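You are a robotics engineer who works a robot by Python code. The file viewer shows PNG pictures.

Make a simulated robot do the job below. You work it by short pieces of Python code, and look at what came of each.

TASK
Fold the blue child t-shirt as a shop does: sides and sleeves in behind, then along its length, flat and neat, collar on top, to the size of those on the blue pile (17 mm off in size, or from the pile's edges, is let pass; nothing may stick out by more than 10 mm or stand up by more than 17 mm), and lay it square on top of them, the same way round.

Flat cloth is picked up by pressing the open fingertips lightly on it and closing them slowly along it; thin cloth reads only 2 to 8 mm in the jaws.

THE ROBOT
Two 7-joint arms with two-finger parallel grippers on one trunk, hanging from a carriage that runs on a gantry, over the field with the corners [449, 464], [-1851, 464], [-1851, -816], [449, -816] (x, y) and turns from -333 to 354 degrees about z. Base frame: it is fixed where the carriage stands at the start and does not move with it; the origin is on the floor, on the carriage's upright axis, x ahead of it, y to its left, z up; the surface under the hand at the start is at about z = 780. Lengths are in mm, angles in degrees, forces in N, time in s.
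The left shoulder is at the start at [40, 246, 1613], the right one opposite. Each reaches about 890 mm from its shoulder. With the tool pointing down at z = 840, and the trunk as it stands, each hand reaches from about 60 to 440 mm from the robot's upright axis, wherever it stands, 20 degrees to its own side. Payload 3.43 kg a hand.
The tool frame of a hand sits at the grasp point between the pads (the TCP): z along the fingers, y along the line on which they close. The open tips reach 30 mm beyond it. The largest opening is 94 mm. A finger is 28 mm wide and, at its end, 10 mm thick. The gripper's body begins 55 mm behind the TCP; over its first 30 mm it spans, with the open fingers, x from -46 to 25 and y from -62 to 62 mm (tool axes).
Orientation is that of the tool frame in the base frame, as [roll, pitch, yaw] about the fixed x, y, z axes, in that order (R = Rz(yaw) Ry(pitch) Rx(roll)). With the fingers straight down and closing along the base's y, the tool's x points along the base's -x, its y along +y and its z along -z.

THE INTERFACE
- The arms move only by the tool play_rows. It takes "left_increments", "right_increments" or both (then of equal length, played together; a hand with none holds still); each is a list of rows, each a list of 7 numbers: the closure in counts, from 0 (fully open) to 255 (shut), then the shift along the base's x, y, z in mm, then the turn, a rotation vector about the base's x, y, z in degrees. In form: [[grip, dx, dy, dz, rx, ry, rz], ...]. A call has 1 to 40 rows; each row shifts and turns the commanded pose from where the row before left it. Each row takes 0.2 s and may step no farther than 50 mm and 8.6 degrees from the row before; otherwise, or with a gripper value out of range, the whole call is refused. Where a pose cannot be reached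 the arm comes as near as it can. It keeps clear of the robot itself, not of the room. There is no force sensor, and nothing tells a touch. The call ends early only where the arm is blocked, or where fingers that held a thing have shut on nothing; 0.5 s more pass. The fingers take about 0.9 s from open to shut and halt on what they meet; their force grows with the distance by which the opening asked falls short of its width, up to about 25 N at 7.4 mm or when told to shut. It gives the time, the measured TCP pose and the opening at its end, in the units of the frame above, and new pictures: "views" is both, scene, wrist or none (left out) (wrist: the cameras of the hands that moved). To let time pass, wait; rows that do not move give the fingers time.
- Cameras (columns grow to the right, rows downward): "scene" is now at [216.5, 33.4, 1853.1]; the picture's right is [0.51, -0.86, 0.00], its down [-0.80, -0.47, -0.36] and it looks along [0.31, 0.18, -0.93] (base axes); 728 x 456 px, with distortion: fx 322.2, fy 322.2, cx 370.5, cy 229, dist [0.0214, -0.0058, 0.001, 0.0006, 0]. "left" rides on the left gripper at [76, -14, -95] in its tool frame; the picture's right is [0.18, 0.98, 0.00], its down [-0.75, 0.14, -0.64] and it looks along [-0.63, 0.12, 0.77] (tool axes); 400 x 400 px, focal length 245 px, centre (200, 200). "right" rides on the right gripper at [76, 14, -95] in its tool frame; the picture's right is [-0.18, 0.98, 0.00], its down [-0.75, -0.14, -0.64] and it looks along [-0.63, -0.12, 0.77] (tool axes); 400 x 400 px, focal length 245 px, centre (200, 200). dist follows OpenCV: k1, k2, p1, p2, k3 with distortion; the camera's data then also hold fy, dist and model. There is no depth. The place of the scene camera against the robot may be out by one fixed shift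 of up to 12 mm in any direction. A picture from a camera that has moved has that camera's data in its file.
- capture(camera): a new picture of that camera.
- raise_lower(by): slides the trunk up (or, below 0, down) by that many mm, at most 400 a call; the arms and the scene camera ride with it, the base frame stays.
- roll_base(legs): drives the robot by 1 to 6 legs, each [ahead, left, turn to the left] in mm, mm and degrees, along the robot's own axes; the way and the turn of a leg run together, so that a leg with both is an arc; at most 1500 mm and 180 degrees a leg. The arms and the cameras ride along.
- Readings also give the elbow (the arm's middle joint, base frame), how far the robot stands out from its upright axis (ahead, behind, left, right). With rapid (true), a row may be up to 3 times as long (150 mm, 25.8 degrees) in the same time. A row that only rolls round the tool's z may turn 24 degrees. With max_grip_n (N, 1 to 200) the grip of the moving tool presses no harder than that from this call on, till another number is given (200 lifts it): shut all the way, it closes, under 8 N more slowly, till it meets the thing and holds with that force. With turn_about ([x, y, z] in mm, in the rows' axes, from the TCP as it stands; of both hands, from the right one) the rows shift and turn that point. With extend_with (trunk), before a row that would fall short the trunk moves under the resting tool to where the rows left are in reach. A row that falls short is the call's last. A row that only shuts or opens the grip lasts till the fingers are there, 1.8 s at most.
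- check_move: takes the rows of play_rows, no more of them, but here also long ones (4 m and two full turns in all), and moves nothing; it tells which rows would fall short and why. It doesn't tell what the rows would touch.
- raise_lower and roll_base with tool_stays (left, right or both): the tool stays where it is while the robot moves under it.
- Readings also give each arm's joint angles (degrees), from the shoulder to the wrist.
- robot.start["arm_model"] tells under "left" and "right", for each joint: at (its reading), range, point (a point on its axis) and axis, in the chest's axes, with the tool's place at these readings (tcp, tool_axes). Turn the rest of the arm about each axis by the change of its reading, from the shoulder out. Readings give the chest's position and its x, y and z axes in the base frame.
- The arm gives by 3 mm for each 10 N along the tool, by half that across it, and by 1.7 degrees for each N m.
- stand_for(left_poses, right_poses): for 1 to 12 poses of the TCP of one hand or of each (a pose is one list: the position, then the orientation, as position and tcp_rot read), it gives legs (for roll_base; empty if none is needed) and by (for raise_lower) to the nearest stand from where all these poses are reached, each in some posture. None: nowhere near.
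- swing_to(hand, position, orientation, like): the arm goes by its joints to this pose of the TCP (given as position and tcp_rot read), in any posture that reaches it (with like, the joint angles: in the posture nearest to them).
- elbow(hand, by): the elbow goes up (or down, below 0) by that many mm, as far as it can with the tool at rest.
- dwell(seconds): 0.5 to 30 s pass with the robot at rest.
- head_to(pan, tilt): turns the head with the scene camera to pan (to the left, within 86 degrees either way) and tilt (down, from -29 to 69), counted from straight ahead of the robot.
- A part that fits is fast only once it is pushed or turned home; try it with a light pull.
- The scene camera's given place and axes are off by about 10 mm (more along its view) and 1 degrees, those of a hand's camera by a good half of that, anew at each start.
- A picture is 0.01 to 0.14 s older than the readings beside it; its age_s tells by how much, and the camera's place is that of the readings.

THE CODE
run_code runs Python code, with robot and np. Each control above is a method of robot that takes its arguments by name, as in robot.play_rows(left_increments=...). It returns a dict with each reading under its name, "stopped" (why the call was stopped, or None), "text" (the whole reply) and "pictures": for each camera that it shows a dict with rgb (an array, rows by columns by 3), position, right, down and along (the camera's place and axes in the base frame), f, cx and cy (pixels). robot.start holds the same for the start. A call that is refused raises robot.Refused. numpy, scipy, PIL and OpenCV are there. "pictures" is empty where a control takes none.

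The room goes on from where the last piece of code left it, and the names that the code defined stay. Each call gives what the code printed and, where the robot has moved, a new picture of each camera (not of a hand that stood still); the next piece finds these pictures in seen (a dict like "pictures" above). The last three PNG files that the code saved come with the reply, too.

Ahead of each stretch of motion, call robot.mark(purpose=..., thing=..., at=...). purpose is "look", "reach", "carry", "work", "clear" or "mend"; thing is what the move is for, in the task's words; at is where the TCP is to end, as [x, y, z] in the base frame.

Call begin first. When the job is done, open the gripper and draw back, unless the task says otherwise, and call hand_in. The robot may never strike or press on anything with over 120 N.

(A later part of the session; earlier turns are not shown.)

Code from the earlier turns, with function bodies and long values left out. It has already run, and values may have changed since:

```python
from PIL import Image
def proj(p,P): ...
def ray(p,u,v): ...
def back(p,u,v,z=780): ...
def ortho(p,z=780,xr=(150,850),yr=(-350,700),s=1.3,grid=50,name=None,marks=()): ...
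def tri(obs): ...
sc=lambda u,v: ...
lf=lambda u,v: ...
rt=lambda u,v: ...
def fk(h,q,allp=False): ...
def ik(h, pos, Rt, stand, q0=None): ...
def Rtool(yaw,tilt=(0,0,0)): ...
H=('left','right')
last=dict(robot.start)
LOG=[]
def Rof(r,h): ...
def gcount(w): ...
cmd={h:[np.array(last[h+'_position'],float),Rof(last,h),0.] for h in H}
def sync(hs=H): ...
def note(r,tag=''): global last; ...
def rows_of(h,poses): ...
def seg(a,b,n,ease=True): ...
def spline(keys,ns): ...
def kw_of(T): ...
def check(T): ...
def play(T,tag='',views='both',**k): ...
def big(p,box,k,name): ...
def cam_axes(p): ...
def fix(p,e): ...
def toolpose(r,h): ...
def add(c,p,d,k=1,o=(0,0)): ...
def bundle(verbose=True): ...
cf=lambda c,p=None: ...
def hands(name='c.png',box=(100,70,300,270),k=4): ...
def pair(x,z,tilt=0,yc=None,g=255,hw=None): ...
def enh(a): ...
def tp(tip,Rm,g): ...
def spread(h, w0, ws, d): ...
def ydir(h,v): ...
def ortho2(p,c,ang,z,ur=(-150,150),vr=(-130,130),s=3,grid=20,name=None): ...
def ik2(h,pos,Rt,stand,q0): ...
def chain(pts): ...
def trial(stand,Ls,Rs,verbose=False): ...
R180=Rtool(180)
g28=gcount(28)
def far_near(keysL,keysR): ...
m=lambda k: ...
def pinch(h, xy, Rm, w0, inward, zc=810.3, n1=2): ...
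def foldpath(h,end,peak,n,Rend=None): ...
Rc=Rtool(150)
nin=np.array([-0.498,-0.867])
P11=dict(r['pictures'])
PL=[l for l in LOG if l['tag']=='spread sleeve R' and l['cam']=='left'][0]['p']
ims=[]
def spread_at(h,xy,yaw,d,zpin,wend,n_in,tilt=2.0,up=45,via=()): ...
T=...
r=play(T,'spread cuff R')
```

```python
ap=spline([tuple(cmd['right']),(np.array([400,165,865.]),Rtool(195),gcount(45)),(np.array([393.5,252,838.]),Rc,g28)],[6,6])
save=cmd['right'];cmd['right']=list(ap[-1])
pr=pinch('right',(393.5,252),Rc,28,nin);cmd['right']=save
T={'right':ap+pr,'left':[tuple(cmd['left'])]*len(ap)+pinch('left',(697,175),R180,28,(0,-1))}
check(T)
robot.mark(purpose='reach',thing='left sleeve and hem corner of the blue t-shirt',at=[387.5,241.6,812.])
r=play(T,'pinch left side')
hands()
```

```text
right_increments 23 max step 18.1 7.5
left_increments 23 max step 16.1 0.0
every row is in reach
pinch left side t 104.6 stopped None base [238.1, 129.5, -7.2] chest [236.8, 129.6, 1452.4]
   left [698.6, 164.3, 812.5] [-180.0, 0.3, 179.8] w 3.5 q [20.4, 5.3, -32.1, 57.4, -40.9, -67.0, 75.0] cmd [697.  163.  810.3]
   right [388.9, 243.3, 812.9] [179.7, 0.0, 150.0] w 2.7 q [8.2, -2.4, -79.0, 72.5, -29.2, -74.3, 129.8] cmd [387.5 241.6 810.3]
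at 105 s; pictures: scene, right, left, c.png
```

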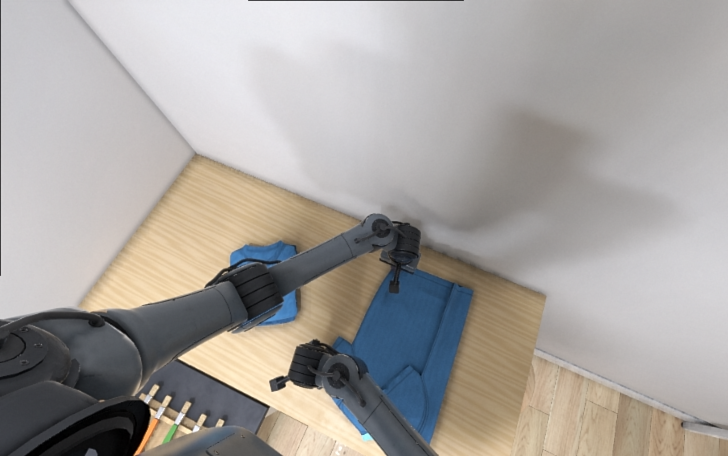

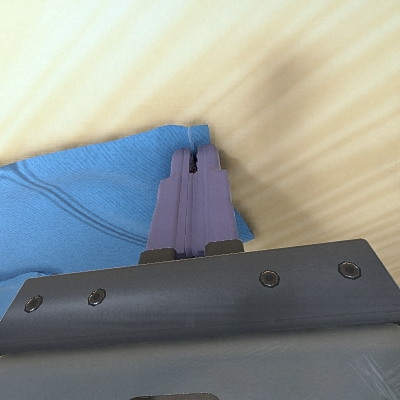

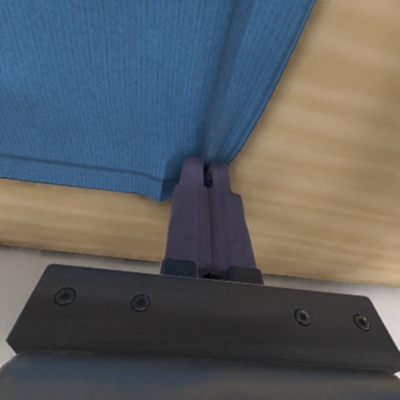

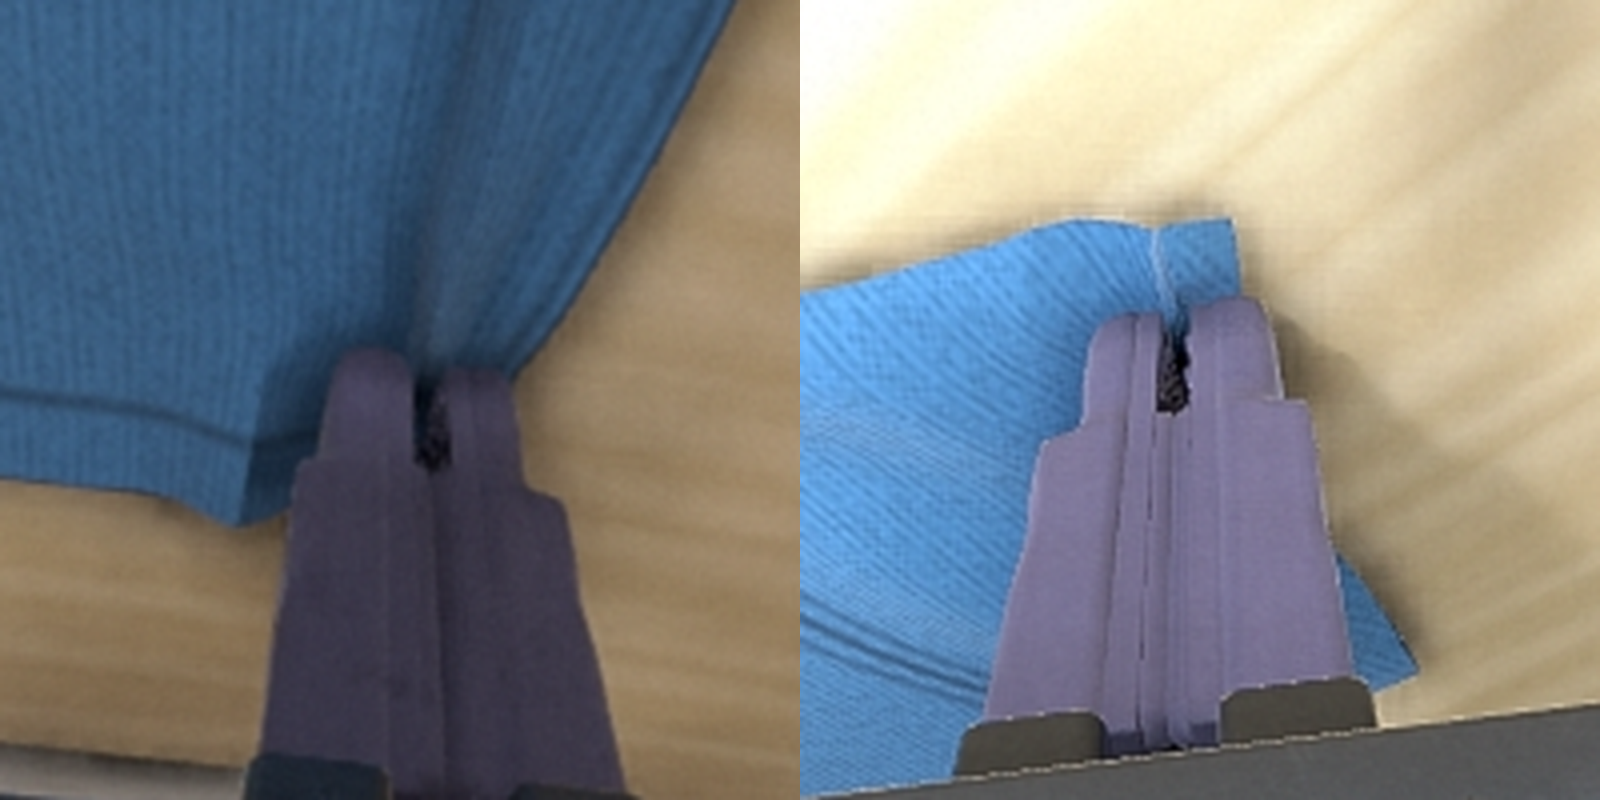

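```python
T={'left':foldpath('left',(698,68,821),38,19),'right':foldpath('right',(391,-17,828),108,19,Rtool(210))}
check(T)
robot.mark(purpose='work',thing='fold the left side and sleeve of the blue t-shirt in',at=[391.,-17.,828.])
r=play(T,'fold left')
Image.fromarray(enh(ortho(cf('scene',r['pictures']['scene']),z=786,xr=(230,760),yr=(-140,200),s=2.2))).save('a.png');hands(box=(40,20,360,270),k=3)
```

```text
left_increments 19 max step 8.0 0.0
right_increments 19 max step 21.8 4.2
every row is in reach
fold left t 108.9 stopped None base [238.1, 129.4, -7.2] chest [236.5, 129.3, 1452.4]
   left [698.6, 68.0, 821.5] [-179.9, 0.2, 179.8] w 1.8 q [27.4, -5.4, -38.0, 44.9, -32.7, -66.4, 74.3] cmd [698.  68. 821.]
   right [390.6, -17.1, 828.3] [-179.8, 0.1, -150.2] w 2.4 q [2.6, 35.5, -63.9, 104.0, -45.3, -65.7, 73.4] cmd [391. -17. 828.]
at 109 s; pictures: scene, right, left, a.png, c.png
```

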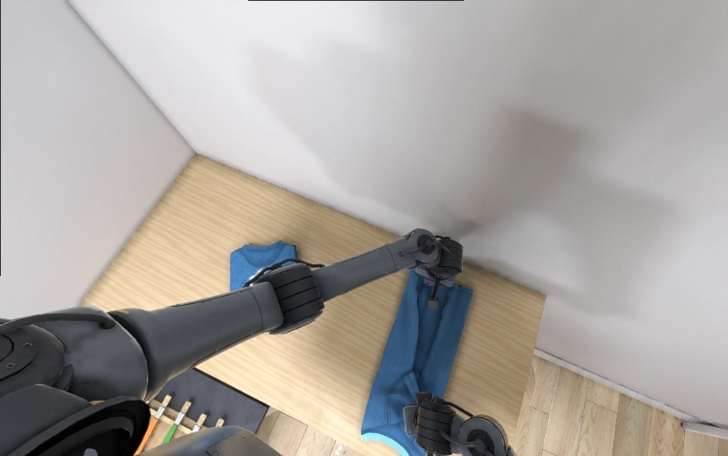

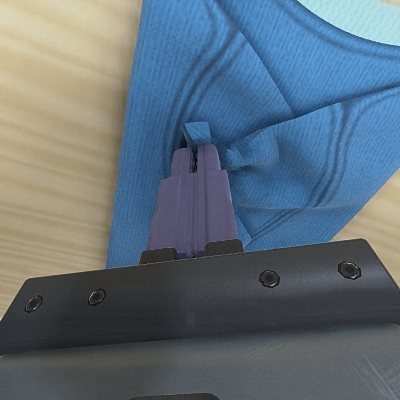

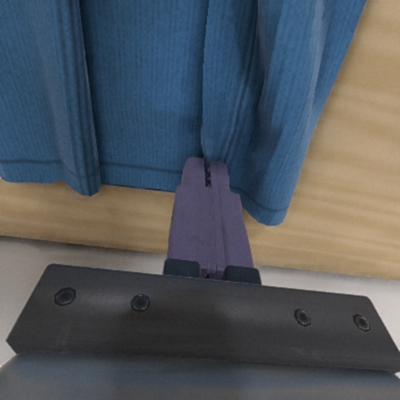

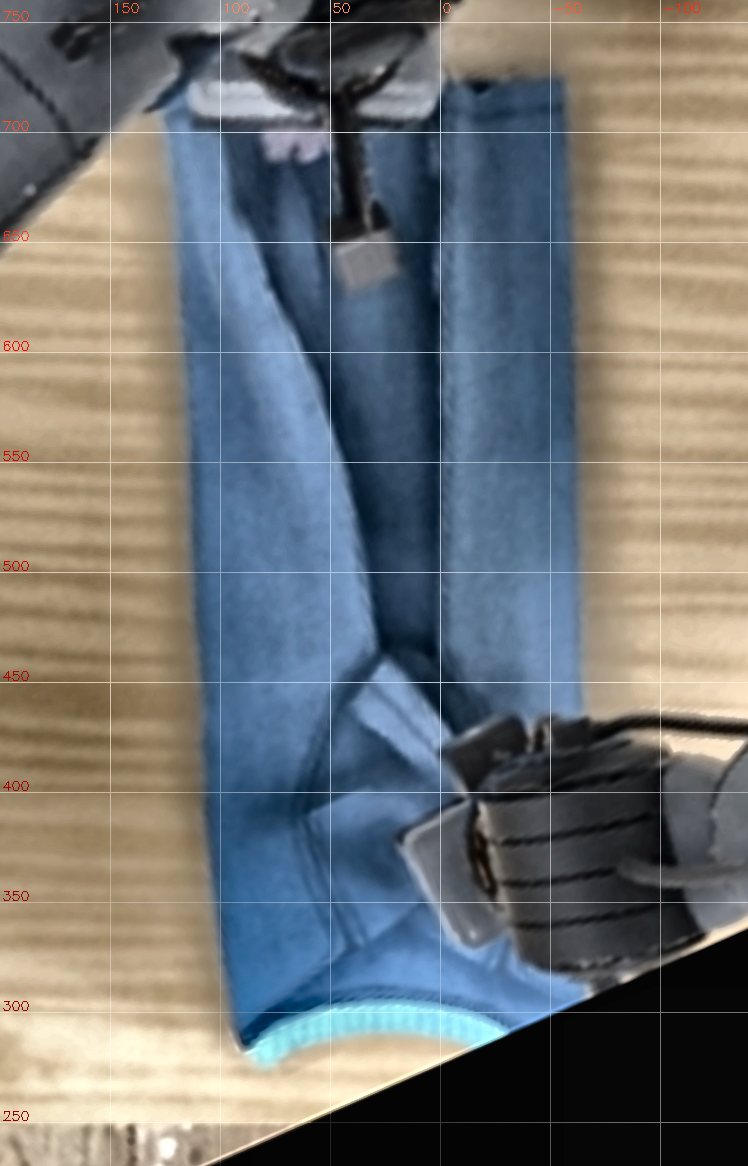

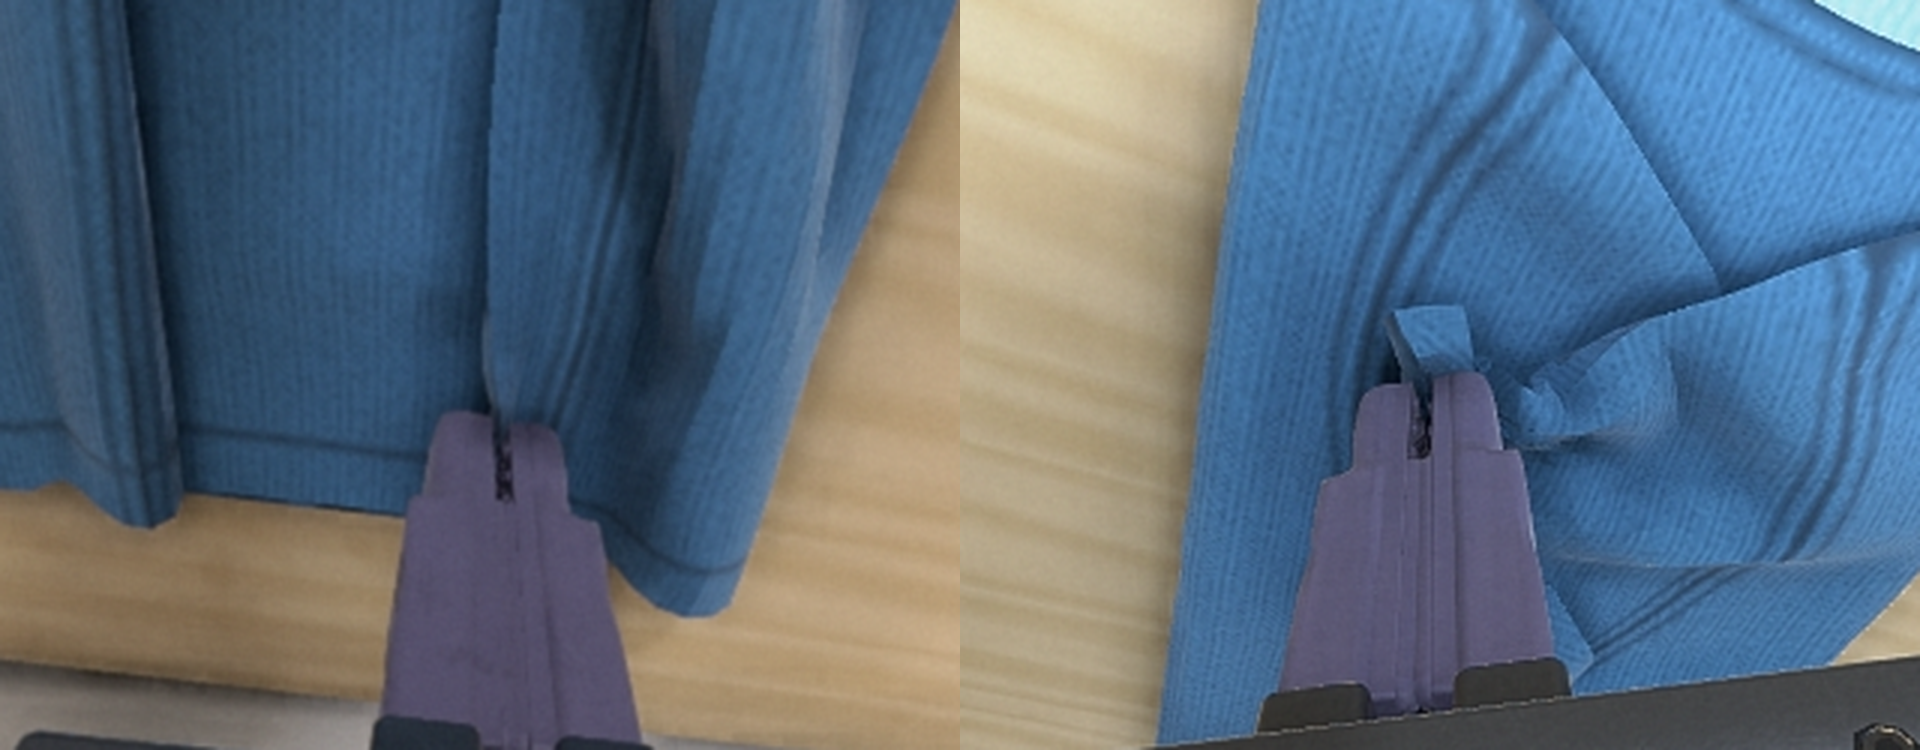

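```python
K=lambda p,y:(np.array(p,float),Rtool(y),255)
T={'right':spline([tuple(cmd['right']),K((390,45,890),195),K((388,112,938),180),K((388,146,912),174),K((388,112,880),182),K((388,52,858),196),K((387,2,832),207)],[4,4,3,3,4,5]),
   'left':spline([tuple(cmd['left']),K((698,88,838),180),K((698,112,850),180),K((698,124,845),180),K((698,112,839),180),K((698,90,832),180),K((698,68,822),180)],[4,4,3,3,4,5])}
check(T)
robot.mark(purpose='mend',thing='left side fold of the blue t-shirt',at=[387.,2.,832.])
r=play(T,'refold left')
Image.fromarray(enh(ortho(cf('scene',r['pictures']['scene']),z=786,xr=(230,760),yr=(-140,200),s=2.2))).save('a.png');hands(box=(40,20,360,270),k=3)
Image.fromarray(enh(ortho(cf('right',r['pictures']['right']),z=786,xr=(250,500),yr=(-100,150),s=4,grid=20))).save('b.png')
```

```text
right_increments 23 max step 23.7 3.8
left_increments 23 max step 7.5 0.0
every row is in reach
refold left t 113.9 stopped None base [238.1, 129.4, -7.2] chest [236.4, 129.3, 1452.4]
   left [698.0, 68.4, 822.6] [-179.9, 0.2, 179.8] w 1.8 q [27.4, -5.2, -38.3, 45.3, -33.6, -66.4, 75.2] cmd [698.  68. 822.]
   right [387.0, 1.7, 832.3] [179.8, 0.0, -153.0] w 2.2 q [10.4, 34.0, -73.3, 103.4, -50.4, -64.4, 88.5] cmd [387.   2. 832.]
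at 114 s; pictures: scene, right, a.png, c.png, b.png
```

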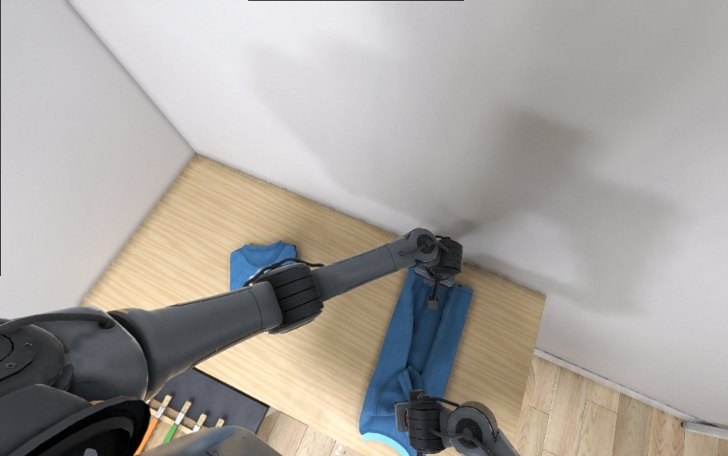

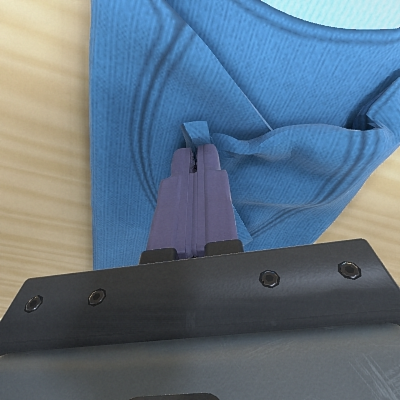

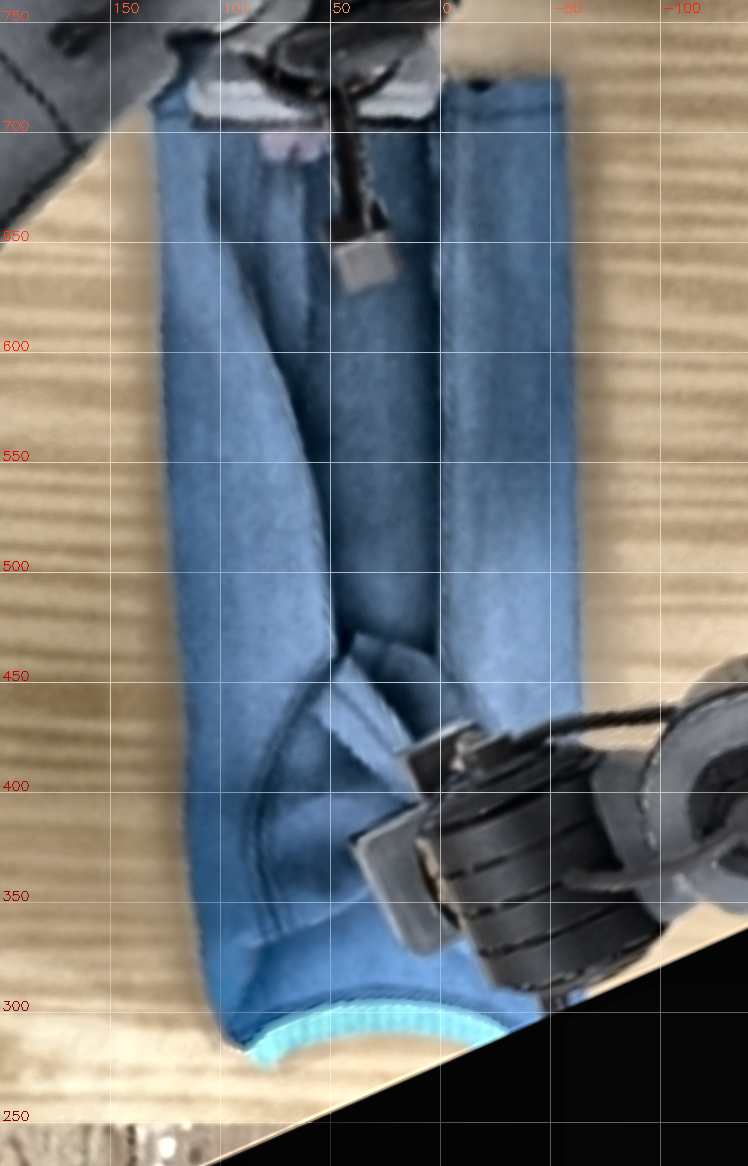

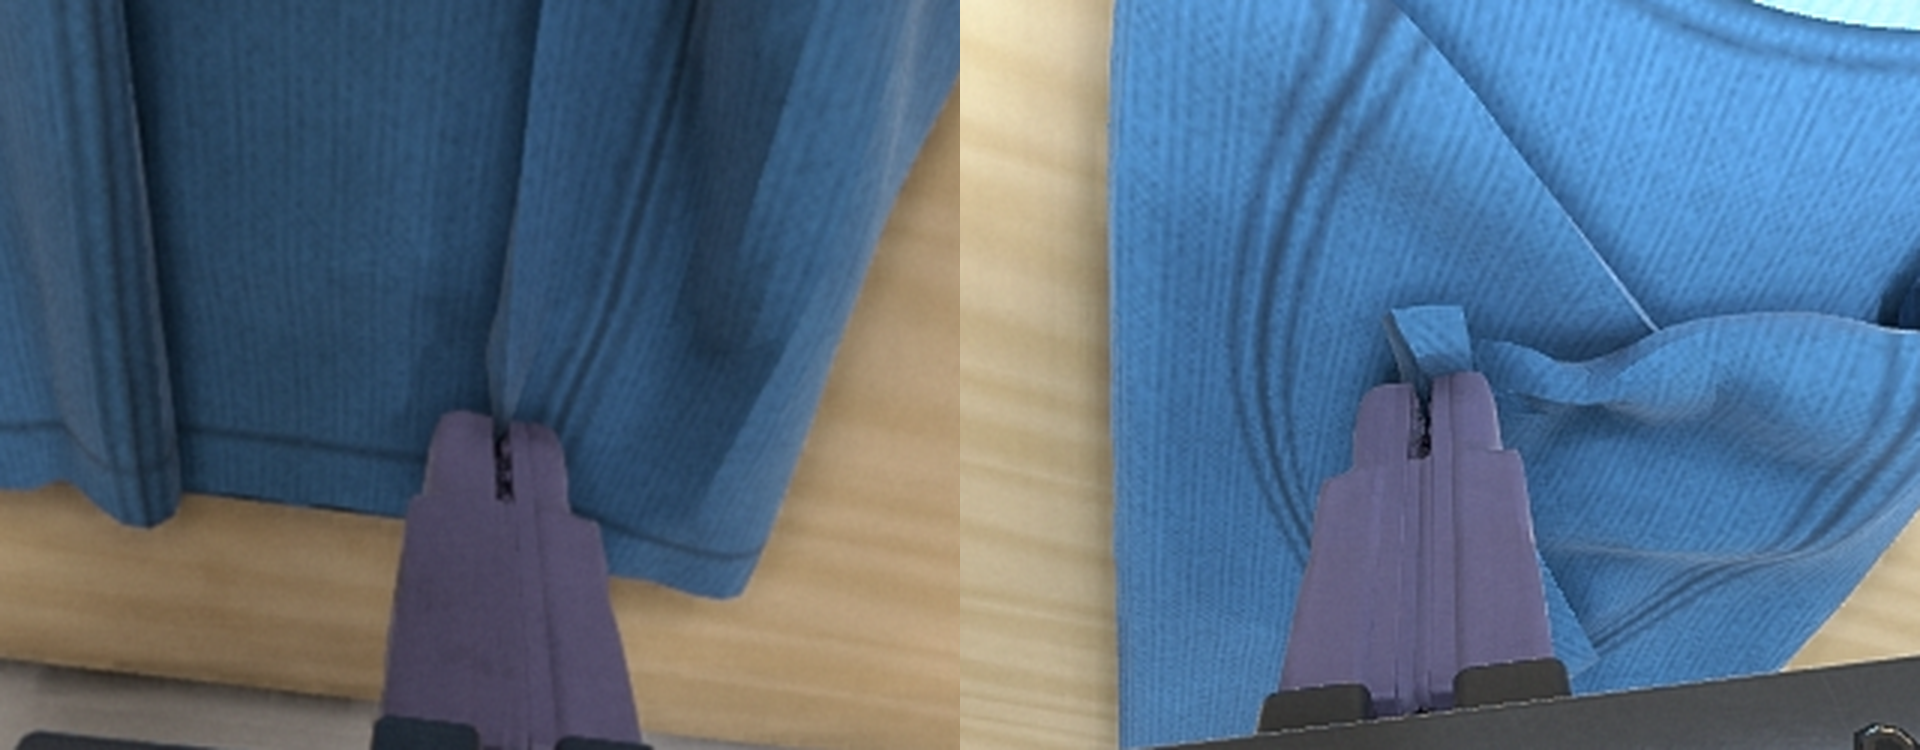

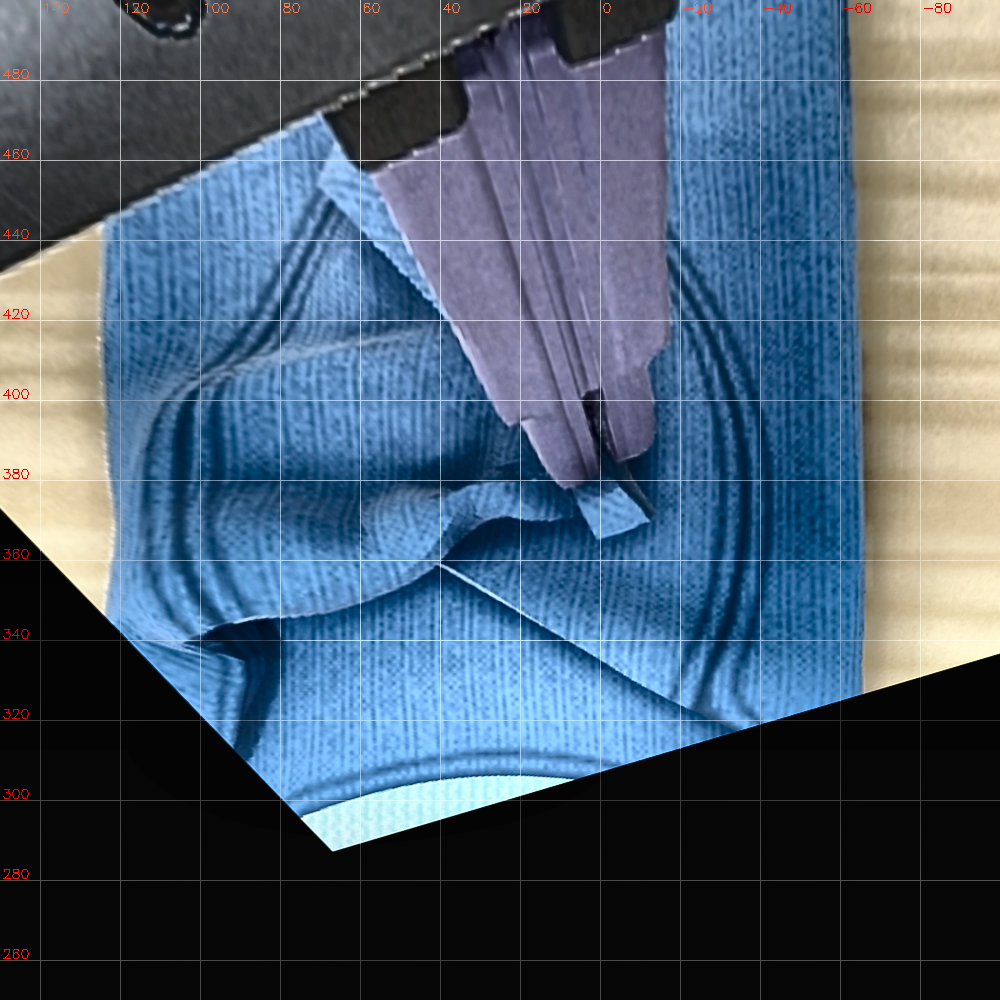

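```python
T={}
for h,dl in (('left',[0,-9,-1]),('right',[-6,-8,-5])):
    p,Rm,_=cmd[h];p1=p+np.array(dl)/2;p=p+dl
    T[h]=[(p1,Rm,255),(p,Rm,255),(p+[0,-1,1],Rm,gcount(16)),(p+[0,-4,3],Rm,gcount(34)),(p+[0,-10,8],Rm,gcount(34)),(p+[0,-14,22],Rm,gcount(34)),(p+[0,-15,42],Rm,gcount(34)),(p+[0,-15,60],Rm,gcount(34))]
check(T)
robot.mark(purpose='clear',thing='left side of the blue t-shirt',at=[381.,-21.,887.])
r=play(T,'release left')
Image.fromarray(enh(ortho(cf('scene',r['pictures']['scene']),z=786,xr=(230,760),yr=(-140,200),s=2.2))).save('a.png');hands(box=(40,0,400,270),k=2)
Image.fromarray(enh(ortho(cf('right',r['pictures']['right']),z=786,xr=(250,500),yr=(-100,150),s=4,grid=20))).save('b.png')
```

```text
left_increments 8 max step 20.0 0.0
right_increments 8 max step 20.0 0.0
every row is in reach
release left t 119.1 stopped None base [238.1, 129.4, -7.2] chest [236.4, 129.2, 1451.7]
   left [697.6, 44.3, 880.6] [-179.8, 0.1, 179.7] w 33.8 q [25.1, -7.3, -32.2, 56.0, -39.5, -78.3, 78.3] cmd [698.  44. 881.]
   right [381.0, -21.2, 887.5] [179.9, 0.1, -153.1] w 34.2 q [6.9, 36.3, -63.4, 114.1, -74.1, -67.3, 105.7] cmd [381. -21. 887.]
at 119 s; pictures: scene, right, left, a.png, c.png, b.png
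```

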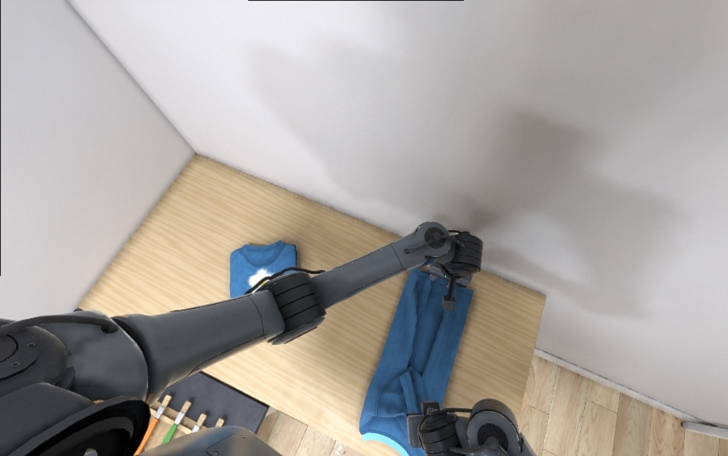

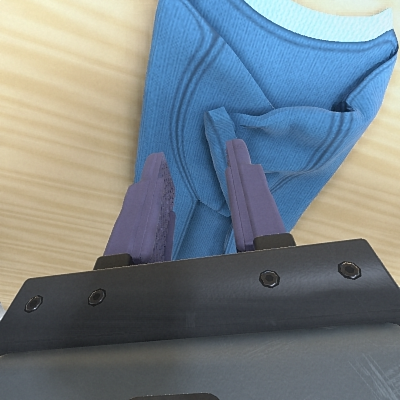

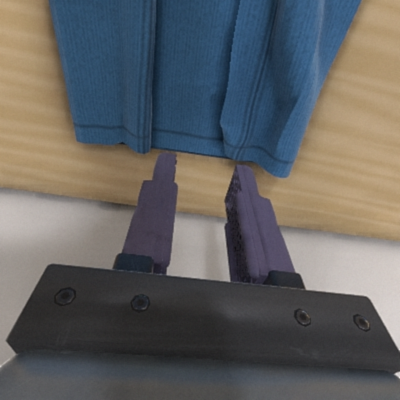

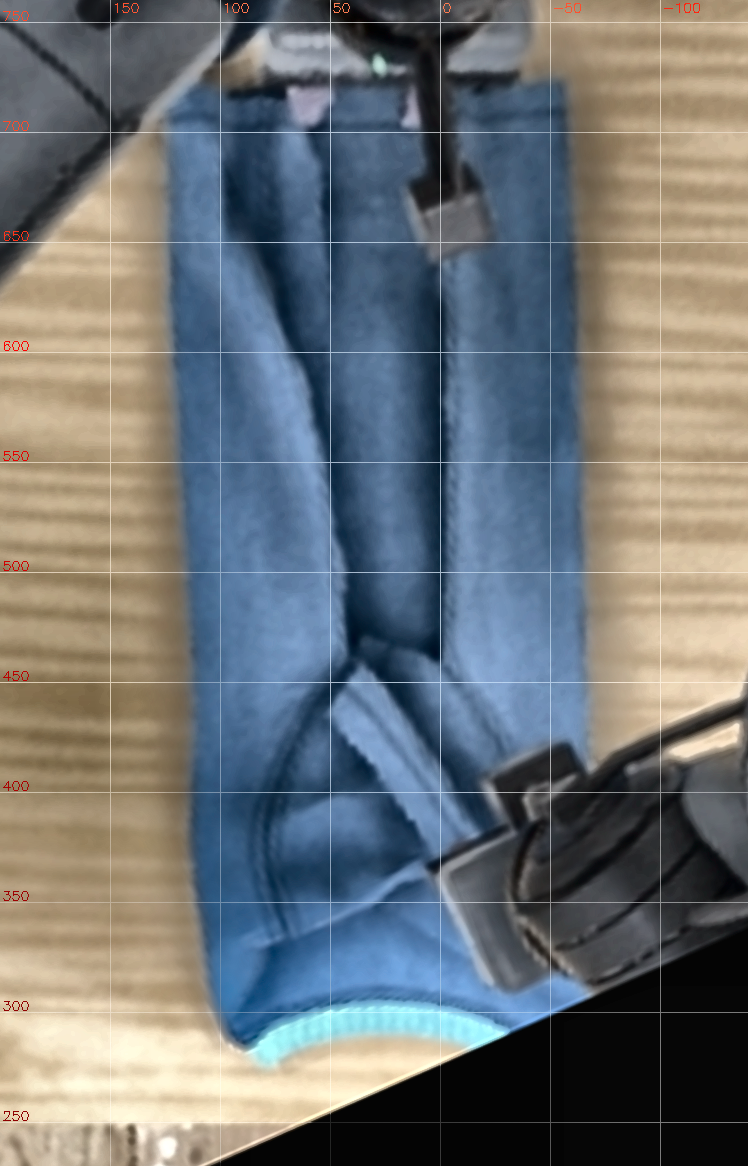

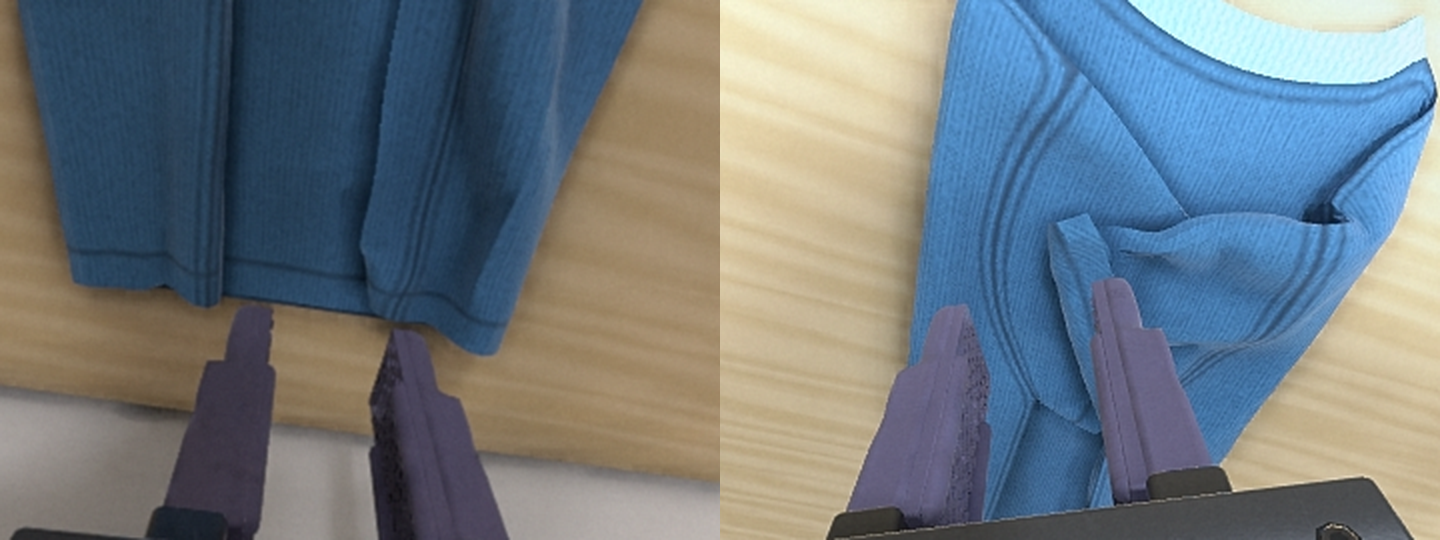

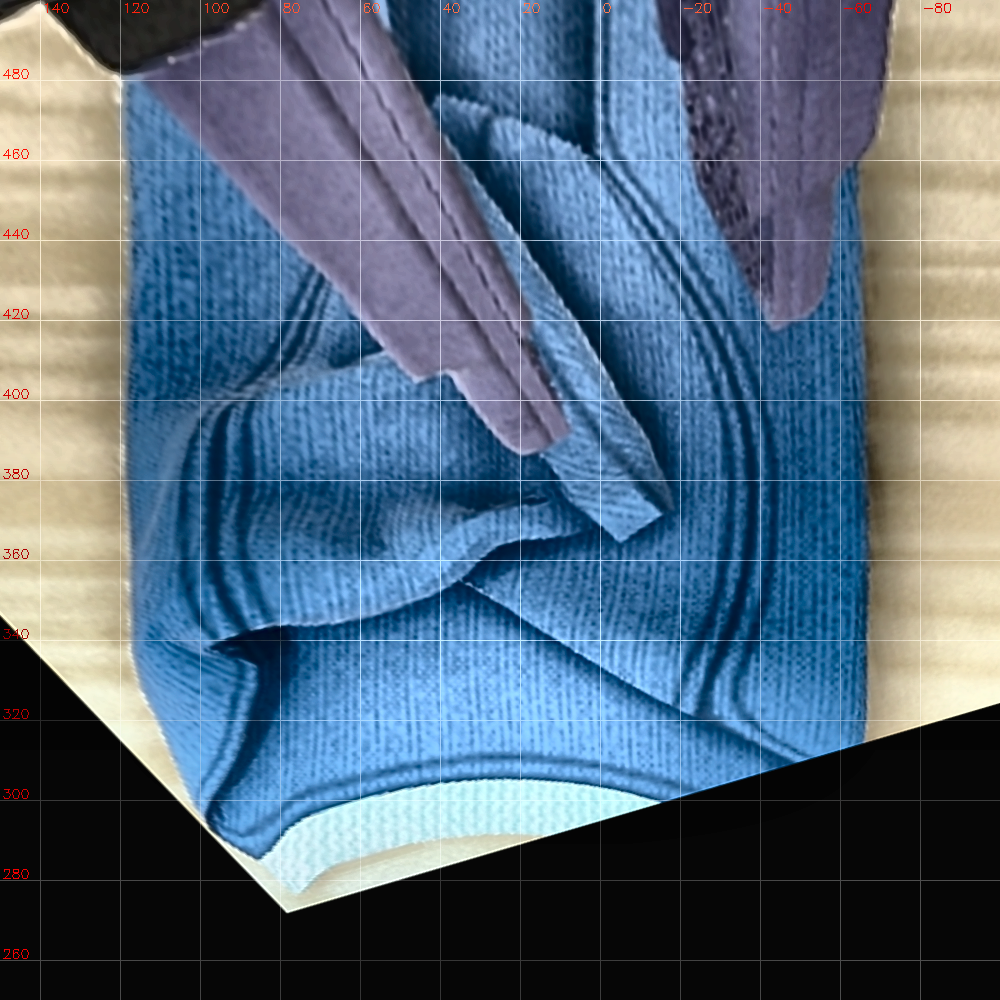

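```python
T={'right':spread_at('right',(394,46),210,(0.498,-0.867),785.0,76,[4],up=50),
   'left':spread_at('left',(684,113),180,(0,-1),782.8,76,[4],up=50)}
check(T)
robot.mark(purpose='work',thing='smooth the left flap and sleeve of the blue t-shirt',at=[411.,16.,818.])
r=play(T,'smooth left')
Image.fromarray(enh(ortho(cf('scene',r['pictures']['scene']),z=786,xr=(230,760),yr=(-140,200),s=2.2))).save('a.png');hands(box=(0,0,400,270),k=2)
Image.fromarray(enh(ortho(cf('right',r['pictures']['right']),z=792,xr=(250,500),yr=(-100,150),s=4,grid=20))).save('b.png')
```

```text
right_increments 20 max step 27.9 0.9
left_increments 20 max step 28.5 0.5
every row is in reach
smooth left t 124.3 stopped None base [238.1, 129.4, -7.2] chest [236.5, 129.2, 1452.2]
   left [683.5, 78.9, 864.4] [-177.8, 0.0, 179.8] w 76.5 q [19.6, -2.9, -29.9, 62.7, -42.0, -76.4, 77.8] cmd [684.   79.1 864. ]
   right [410.9, 16.2, 867.1] [-177.9, 0.1, -149.7] w 75.5 q [12.7, 27.9, -68.5, 104.6, -73.7, -69.2, 104.2] cmd [411.   16.6 866.2]
at 124 s; pictures: scene, right, left, a.png, c.png, b.png
```

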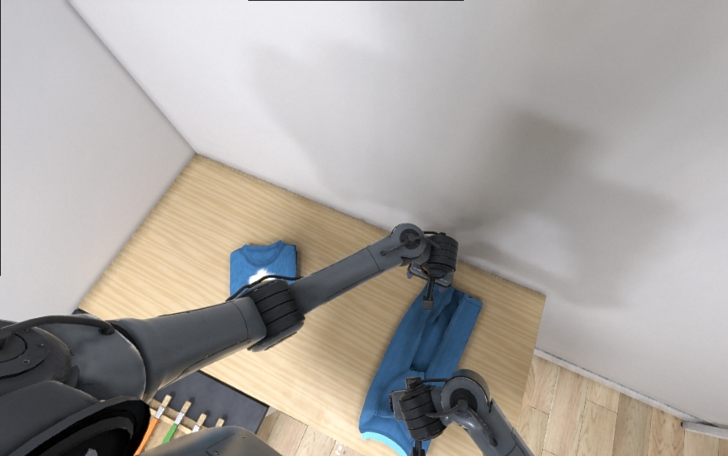

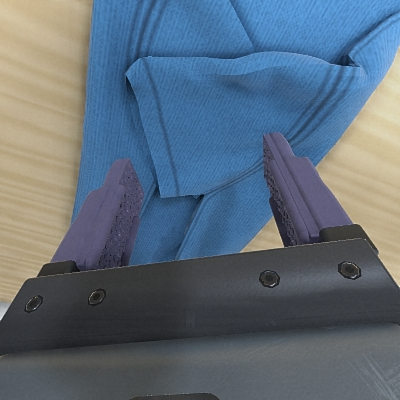

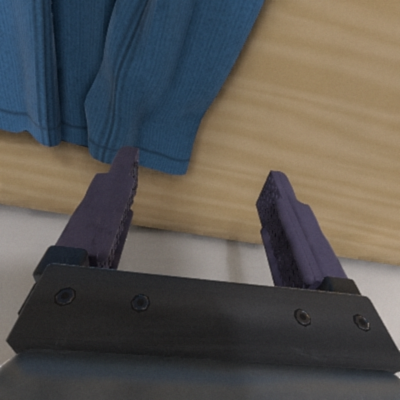

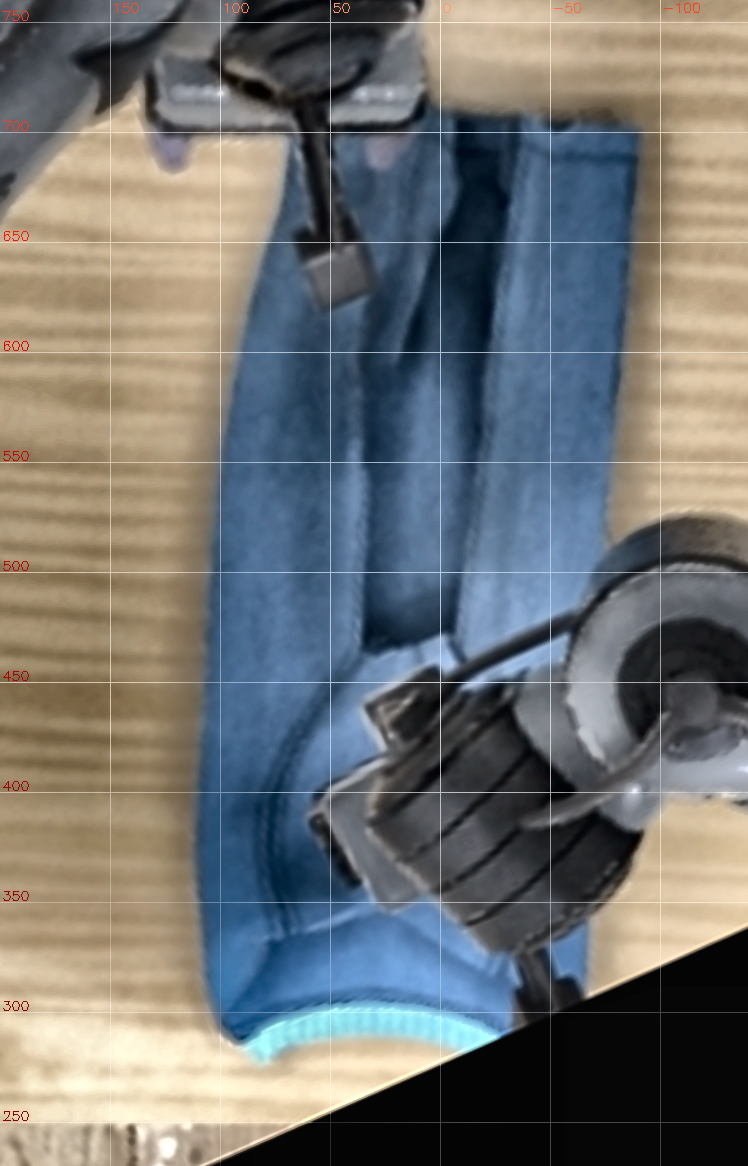

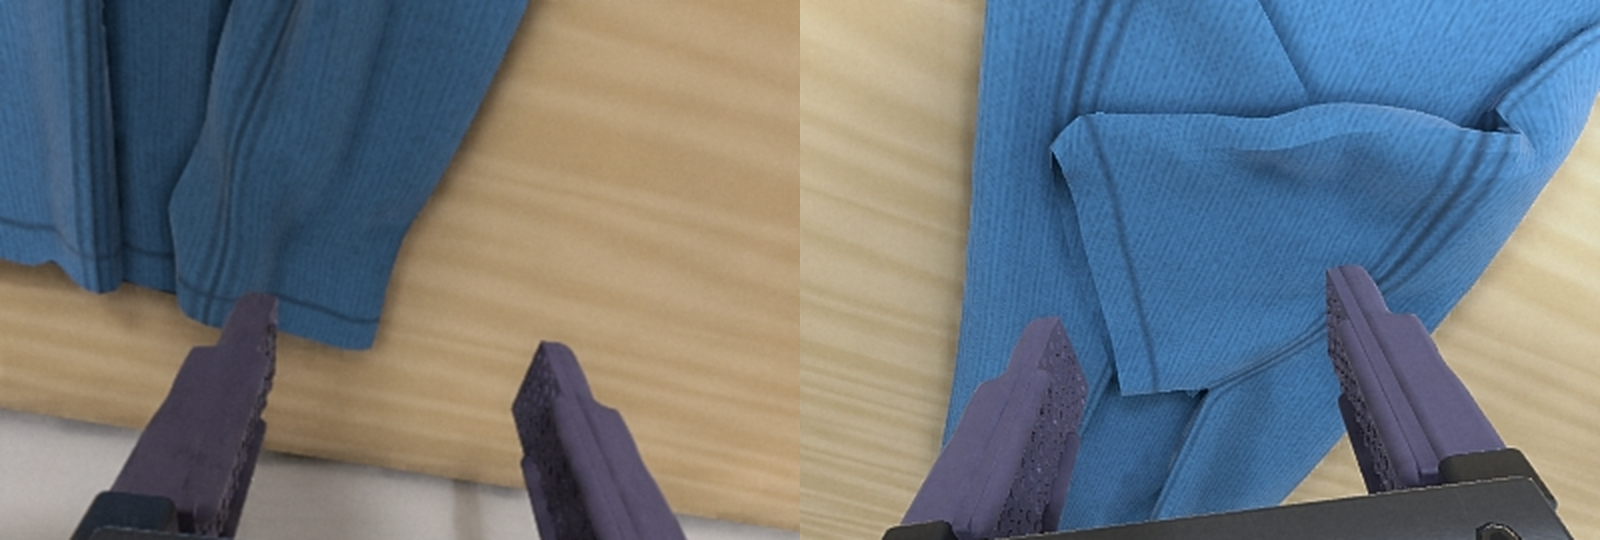

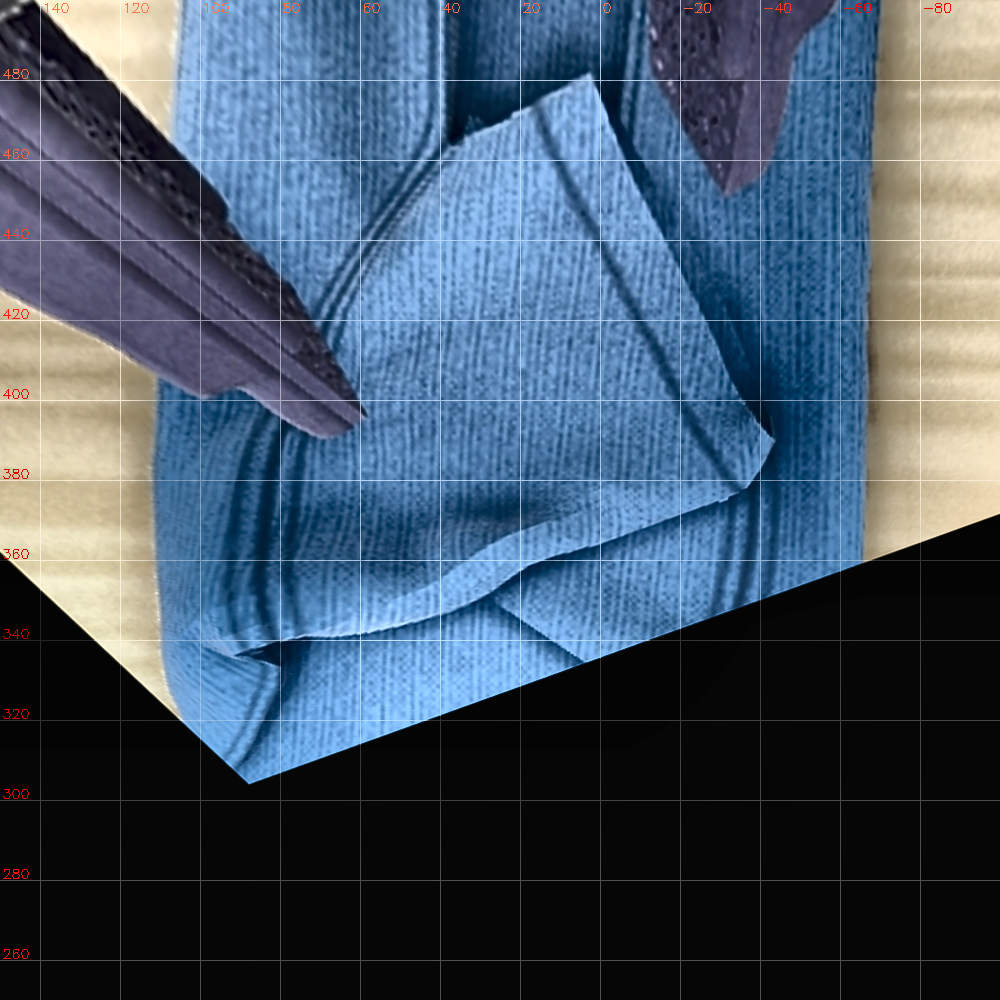

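```python
tr=spread_at('right',(313,60),180,(0,1),780.6,42,[6],up=50)
# draw the stroking finger back out of the fold while lifting
for i,dy in ((-3,-5),(-2,-14),(-1,-22)): tr[i]=(tr[i][0]+[0,dy,0],tr[i][1],tr[i][2])
T={'right':tr};check(T)
robot.mark(purpose='mend',thing='left shoulder corner of the blue t-shirt',at=[313.,78.,813.])
r=play(T,'shoulder corner')
Image.fromarray(enh(ortho(cf('right',r['pictures']['right']),z=786,xr=(250,500),yr=(-100,150),s=4,grid=20))).save('b.png')
```

```text
right_increments 19 max step 29.5 5.0
every row is in reach
shoulder corner t 129.0 stopped None base [238.1, 129.4, -7.2] chest [236.5, 129.2, 1452.1]
   left [684.0, 79.2, 864.2] [-177.8, 0.0, 179.8] w 76.5 q [19.7, -2.9, -29.8, 62.6, -42.0, -76.4, 77.7] cmd [684.   79.1 864. ]
   right [313.5, 54.5, 862.3] [177.8, 0.1, -180.0] w 42.2 q [6.1, 32.6, -81.1, 111.2, -42.5, -73.2, 116.7] cmd [313.   54.9 861.2]
at 129 s; pictures: scene, right, b.png
```

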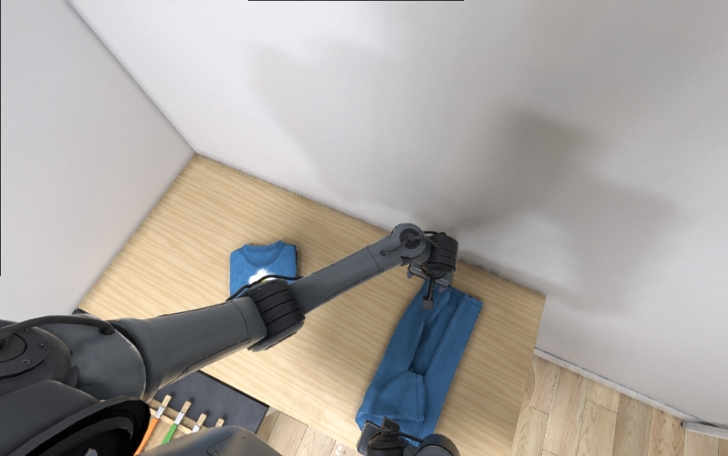

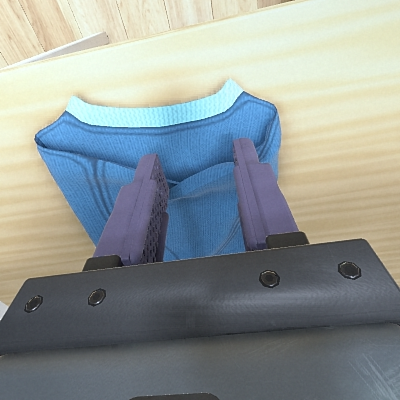

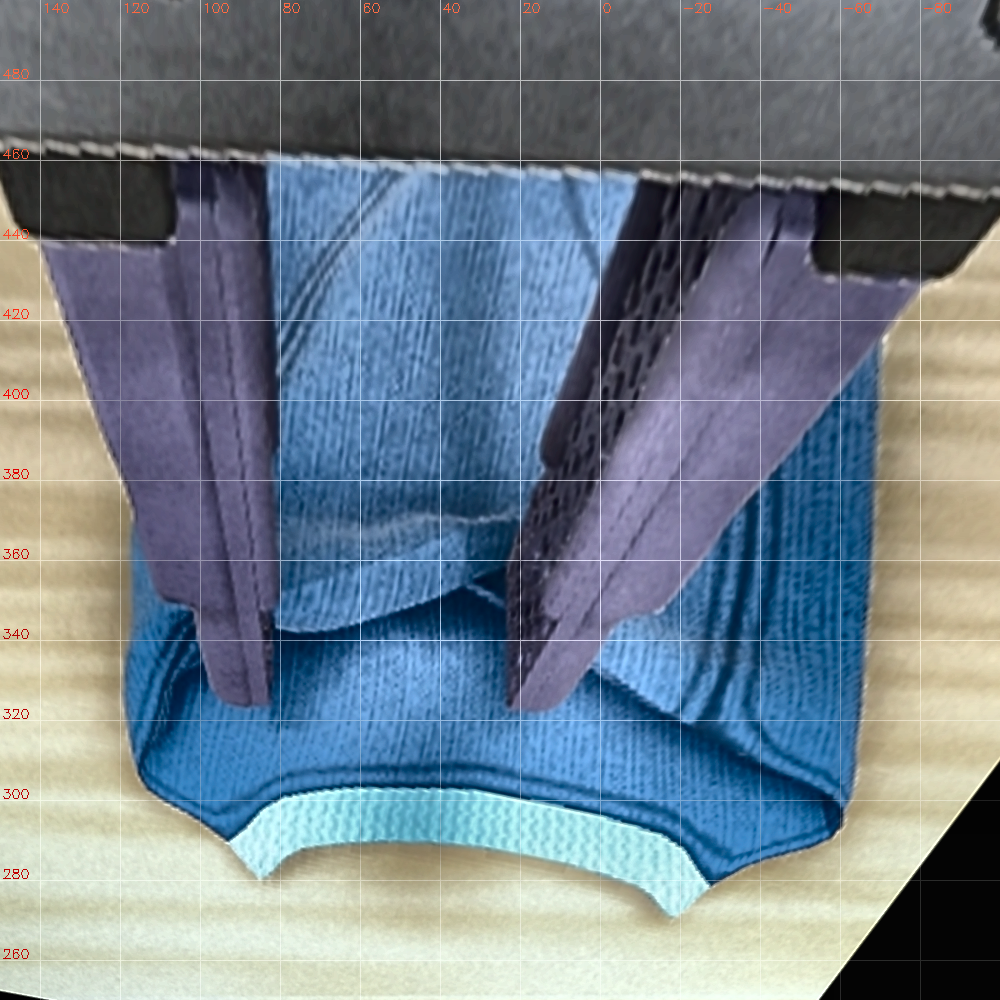

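```python
robot.mark(purpose='reach',thing='hem of the blue t-shirt',at=[688.,46.,850.])
r=robot.roll_base(legs=[[8,-128,7.2]]);note(r,'roll');sync()
P12=dict(r['pictures'])
for h in H: P12[h]=robot.capture(camera=h)['pictures'][h]
Image.fromarray(enh(ortho(cf('scene',P12['scene']),z=786,xr=(230,760),yr=(-140,200),s=2.2))).save('a.png')
Image.fromarray(enh(ortho(cf('left',P12['left']),z=786,xr=(560,750),yr=(-130,120),s=4,grid=20))).save('b.png')
```

```text
roll t 130.5 stopped None base [235.4, 3.9, -0.1] chest [235.9, 2.1, 1452.1]
   left [686.0, 8.1, 864.1] [-177.9, 0.0, -173.0] w 76.5 q [19.8, -2.9, -30.0, 62.5, -41.8, -76.5, 77.8] cmd [684.   79.1 864. ]
   right [321.4, -62.2, 861.9] [177.9, 0.1, -172.8] w 42.2 q [6.1, 32.5, -81.1, 111.0, -42.5, -73.3, 116.7] cmd [313.   54.9 861.2]
at 131 s; pictures: scene, right, left, a.png, b.png
```

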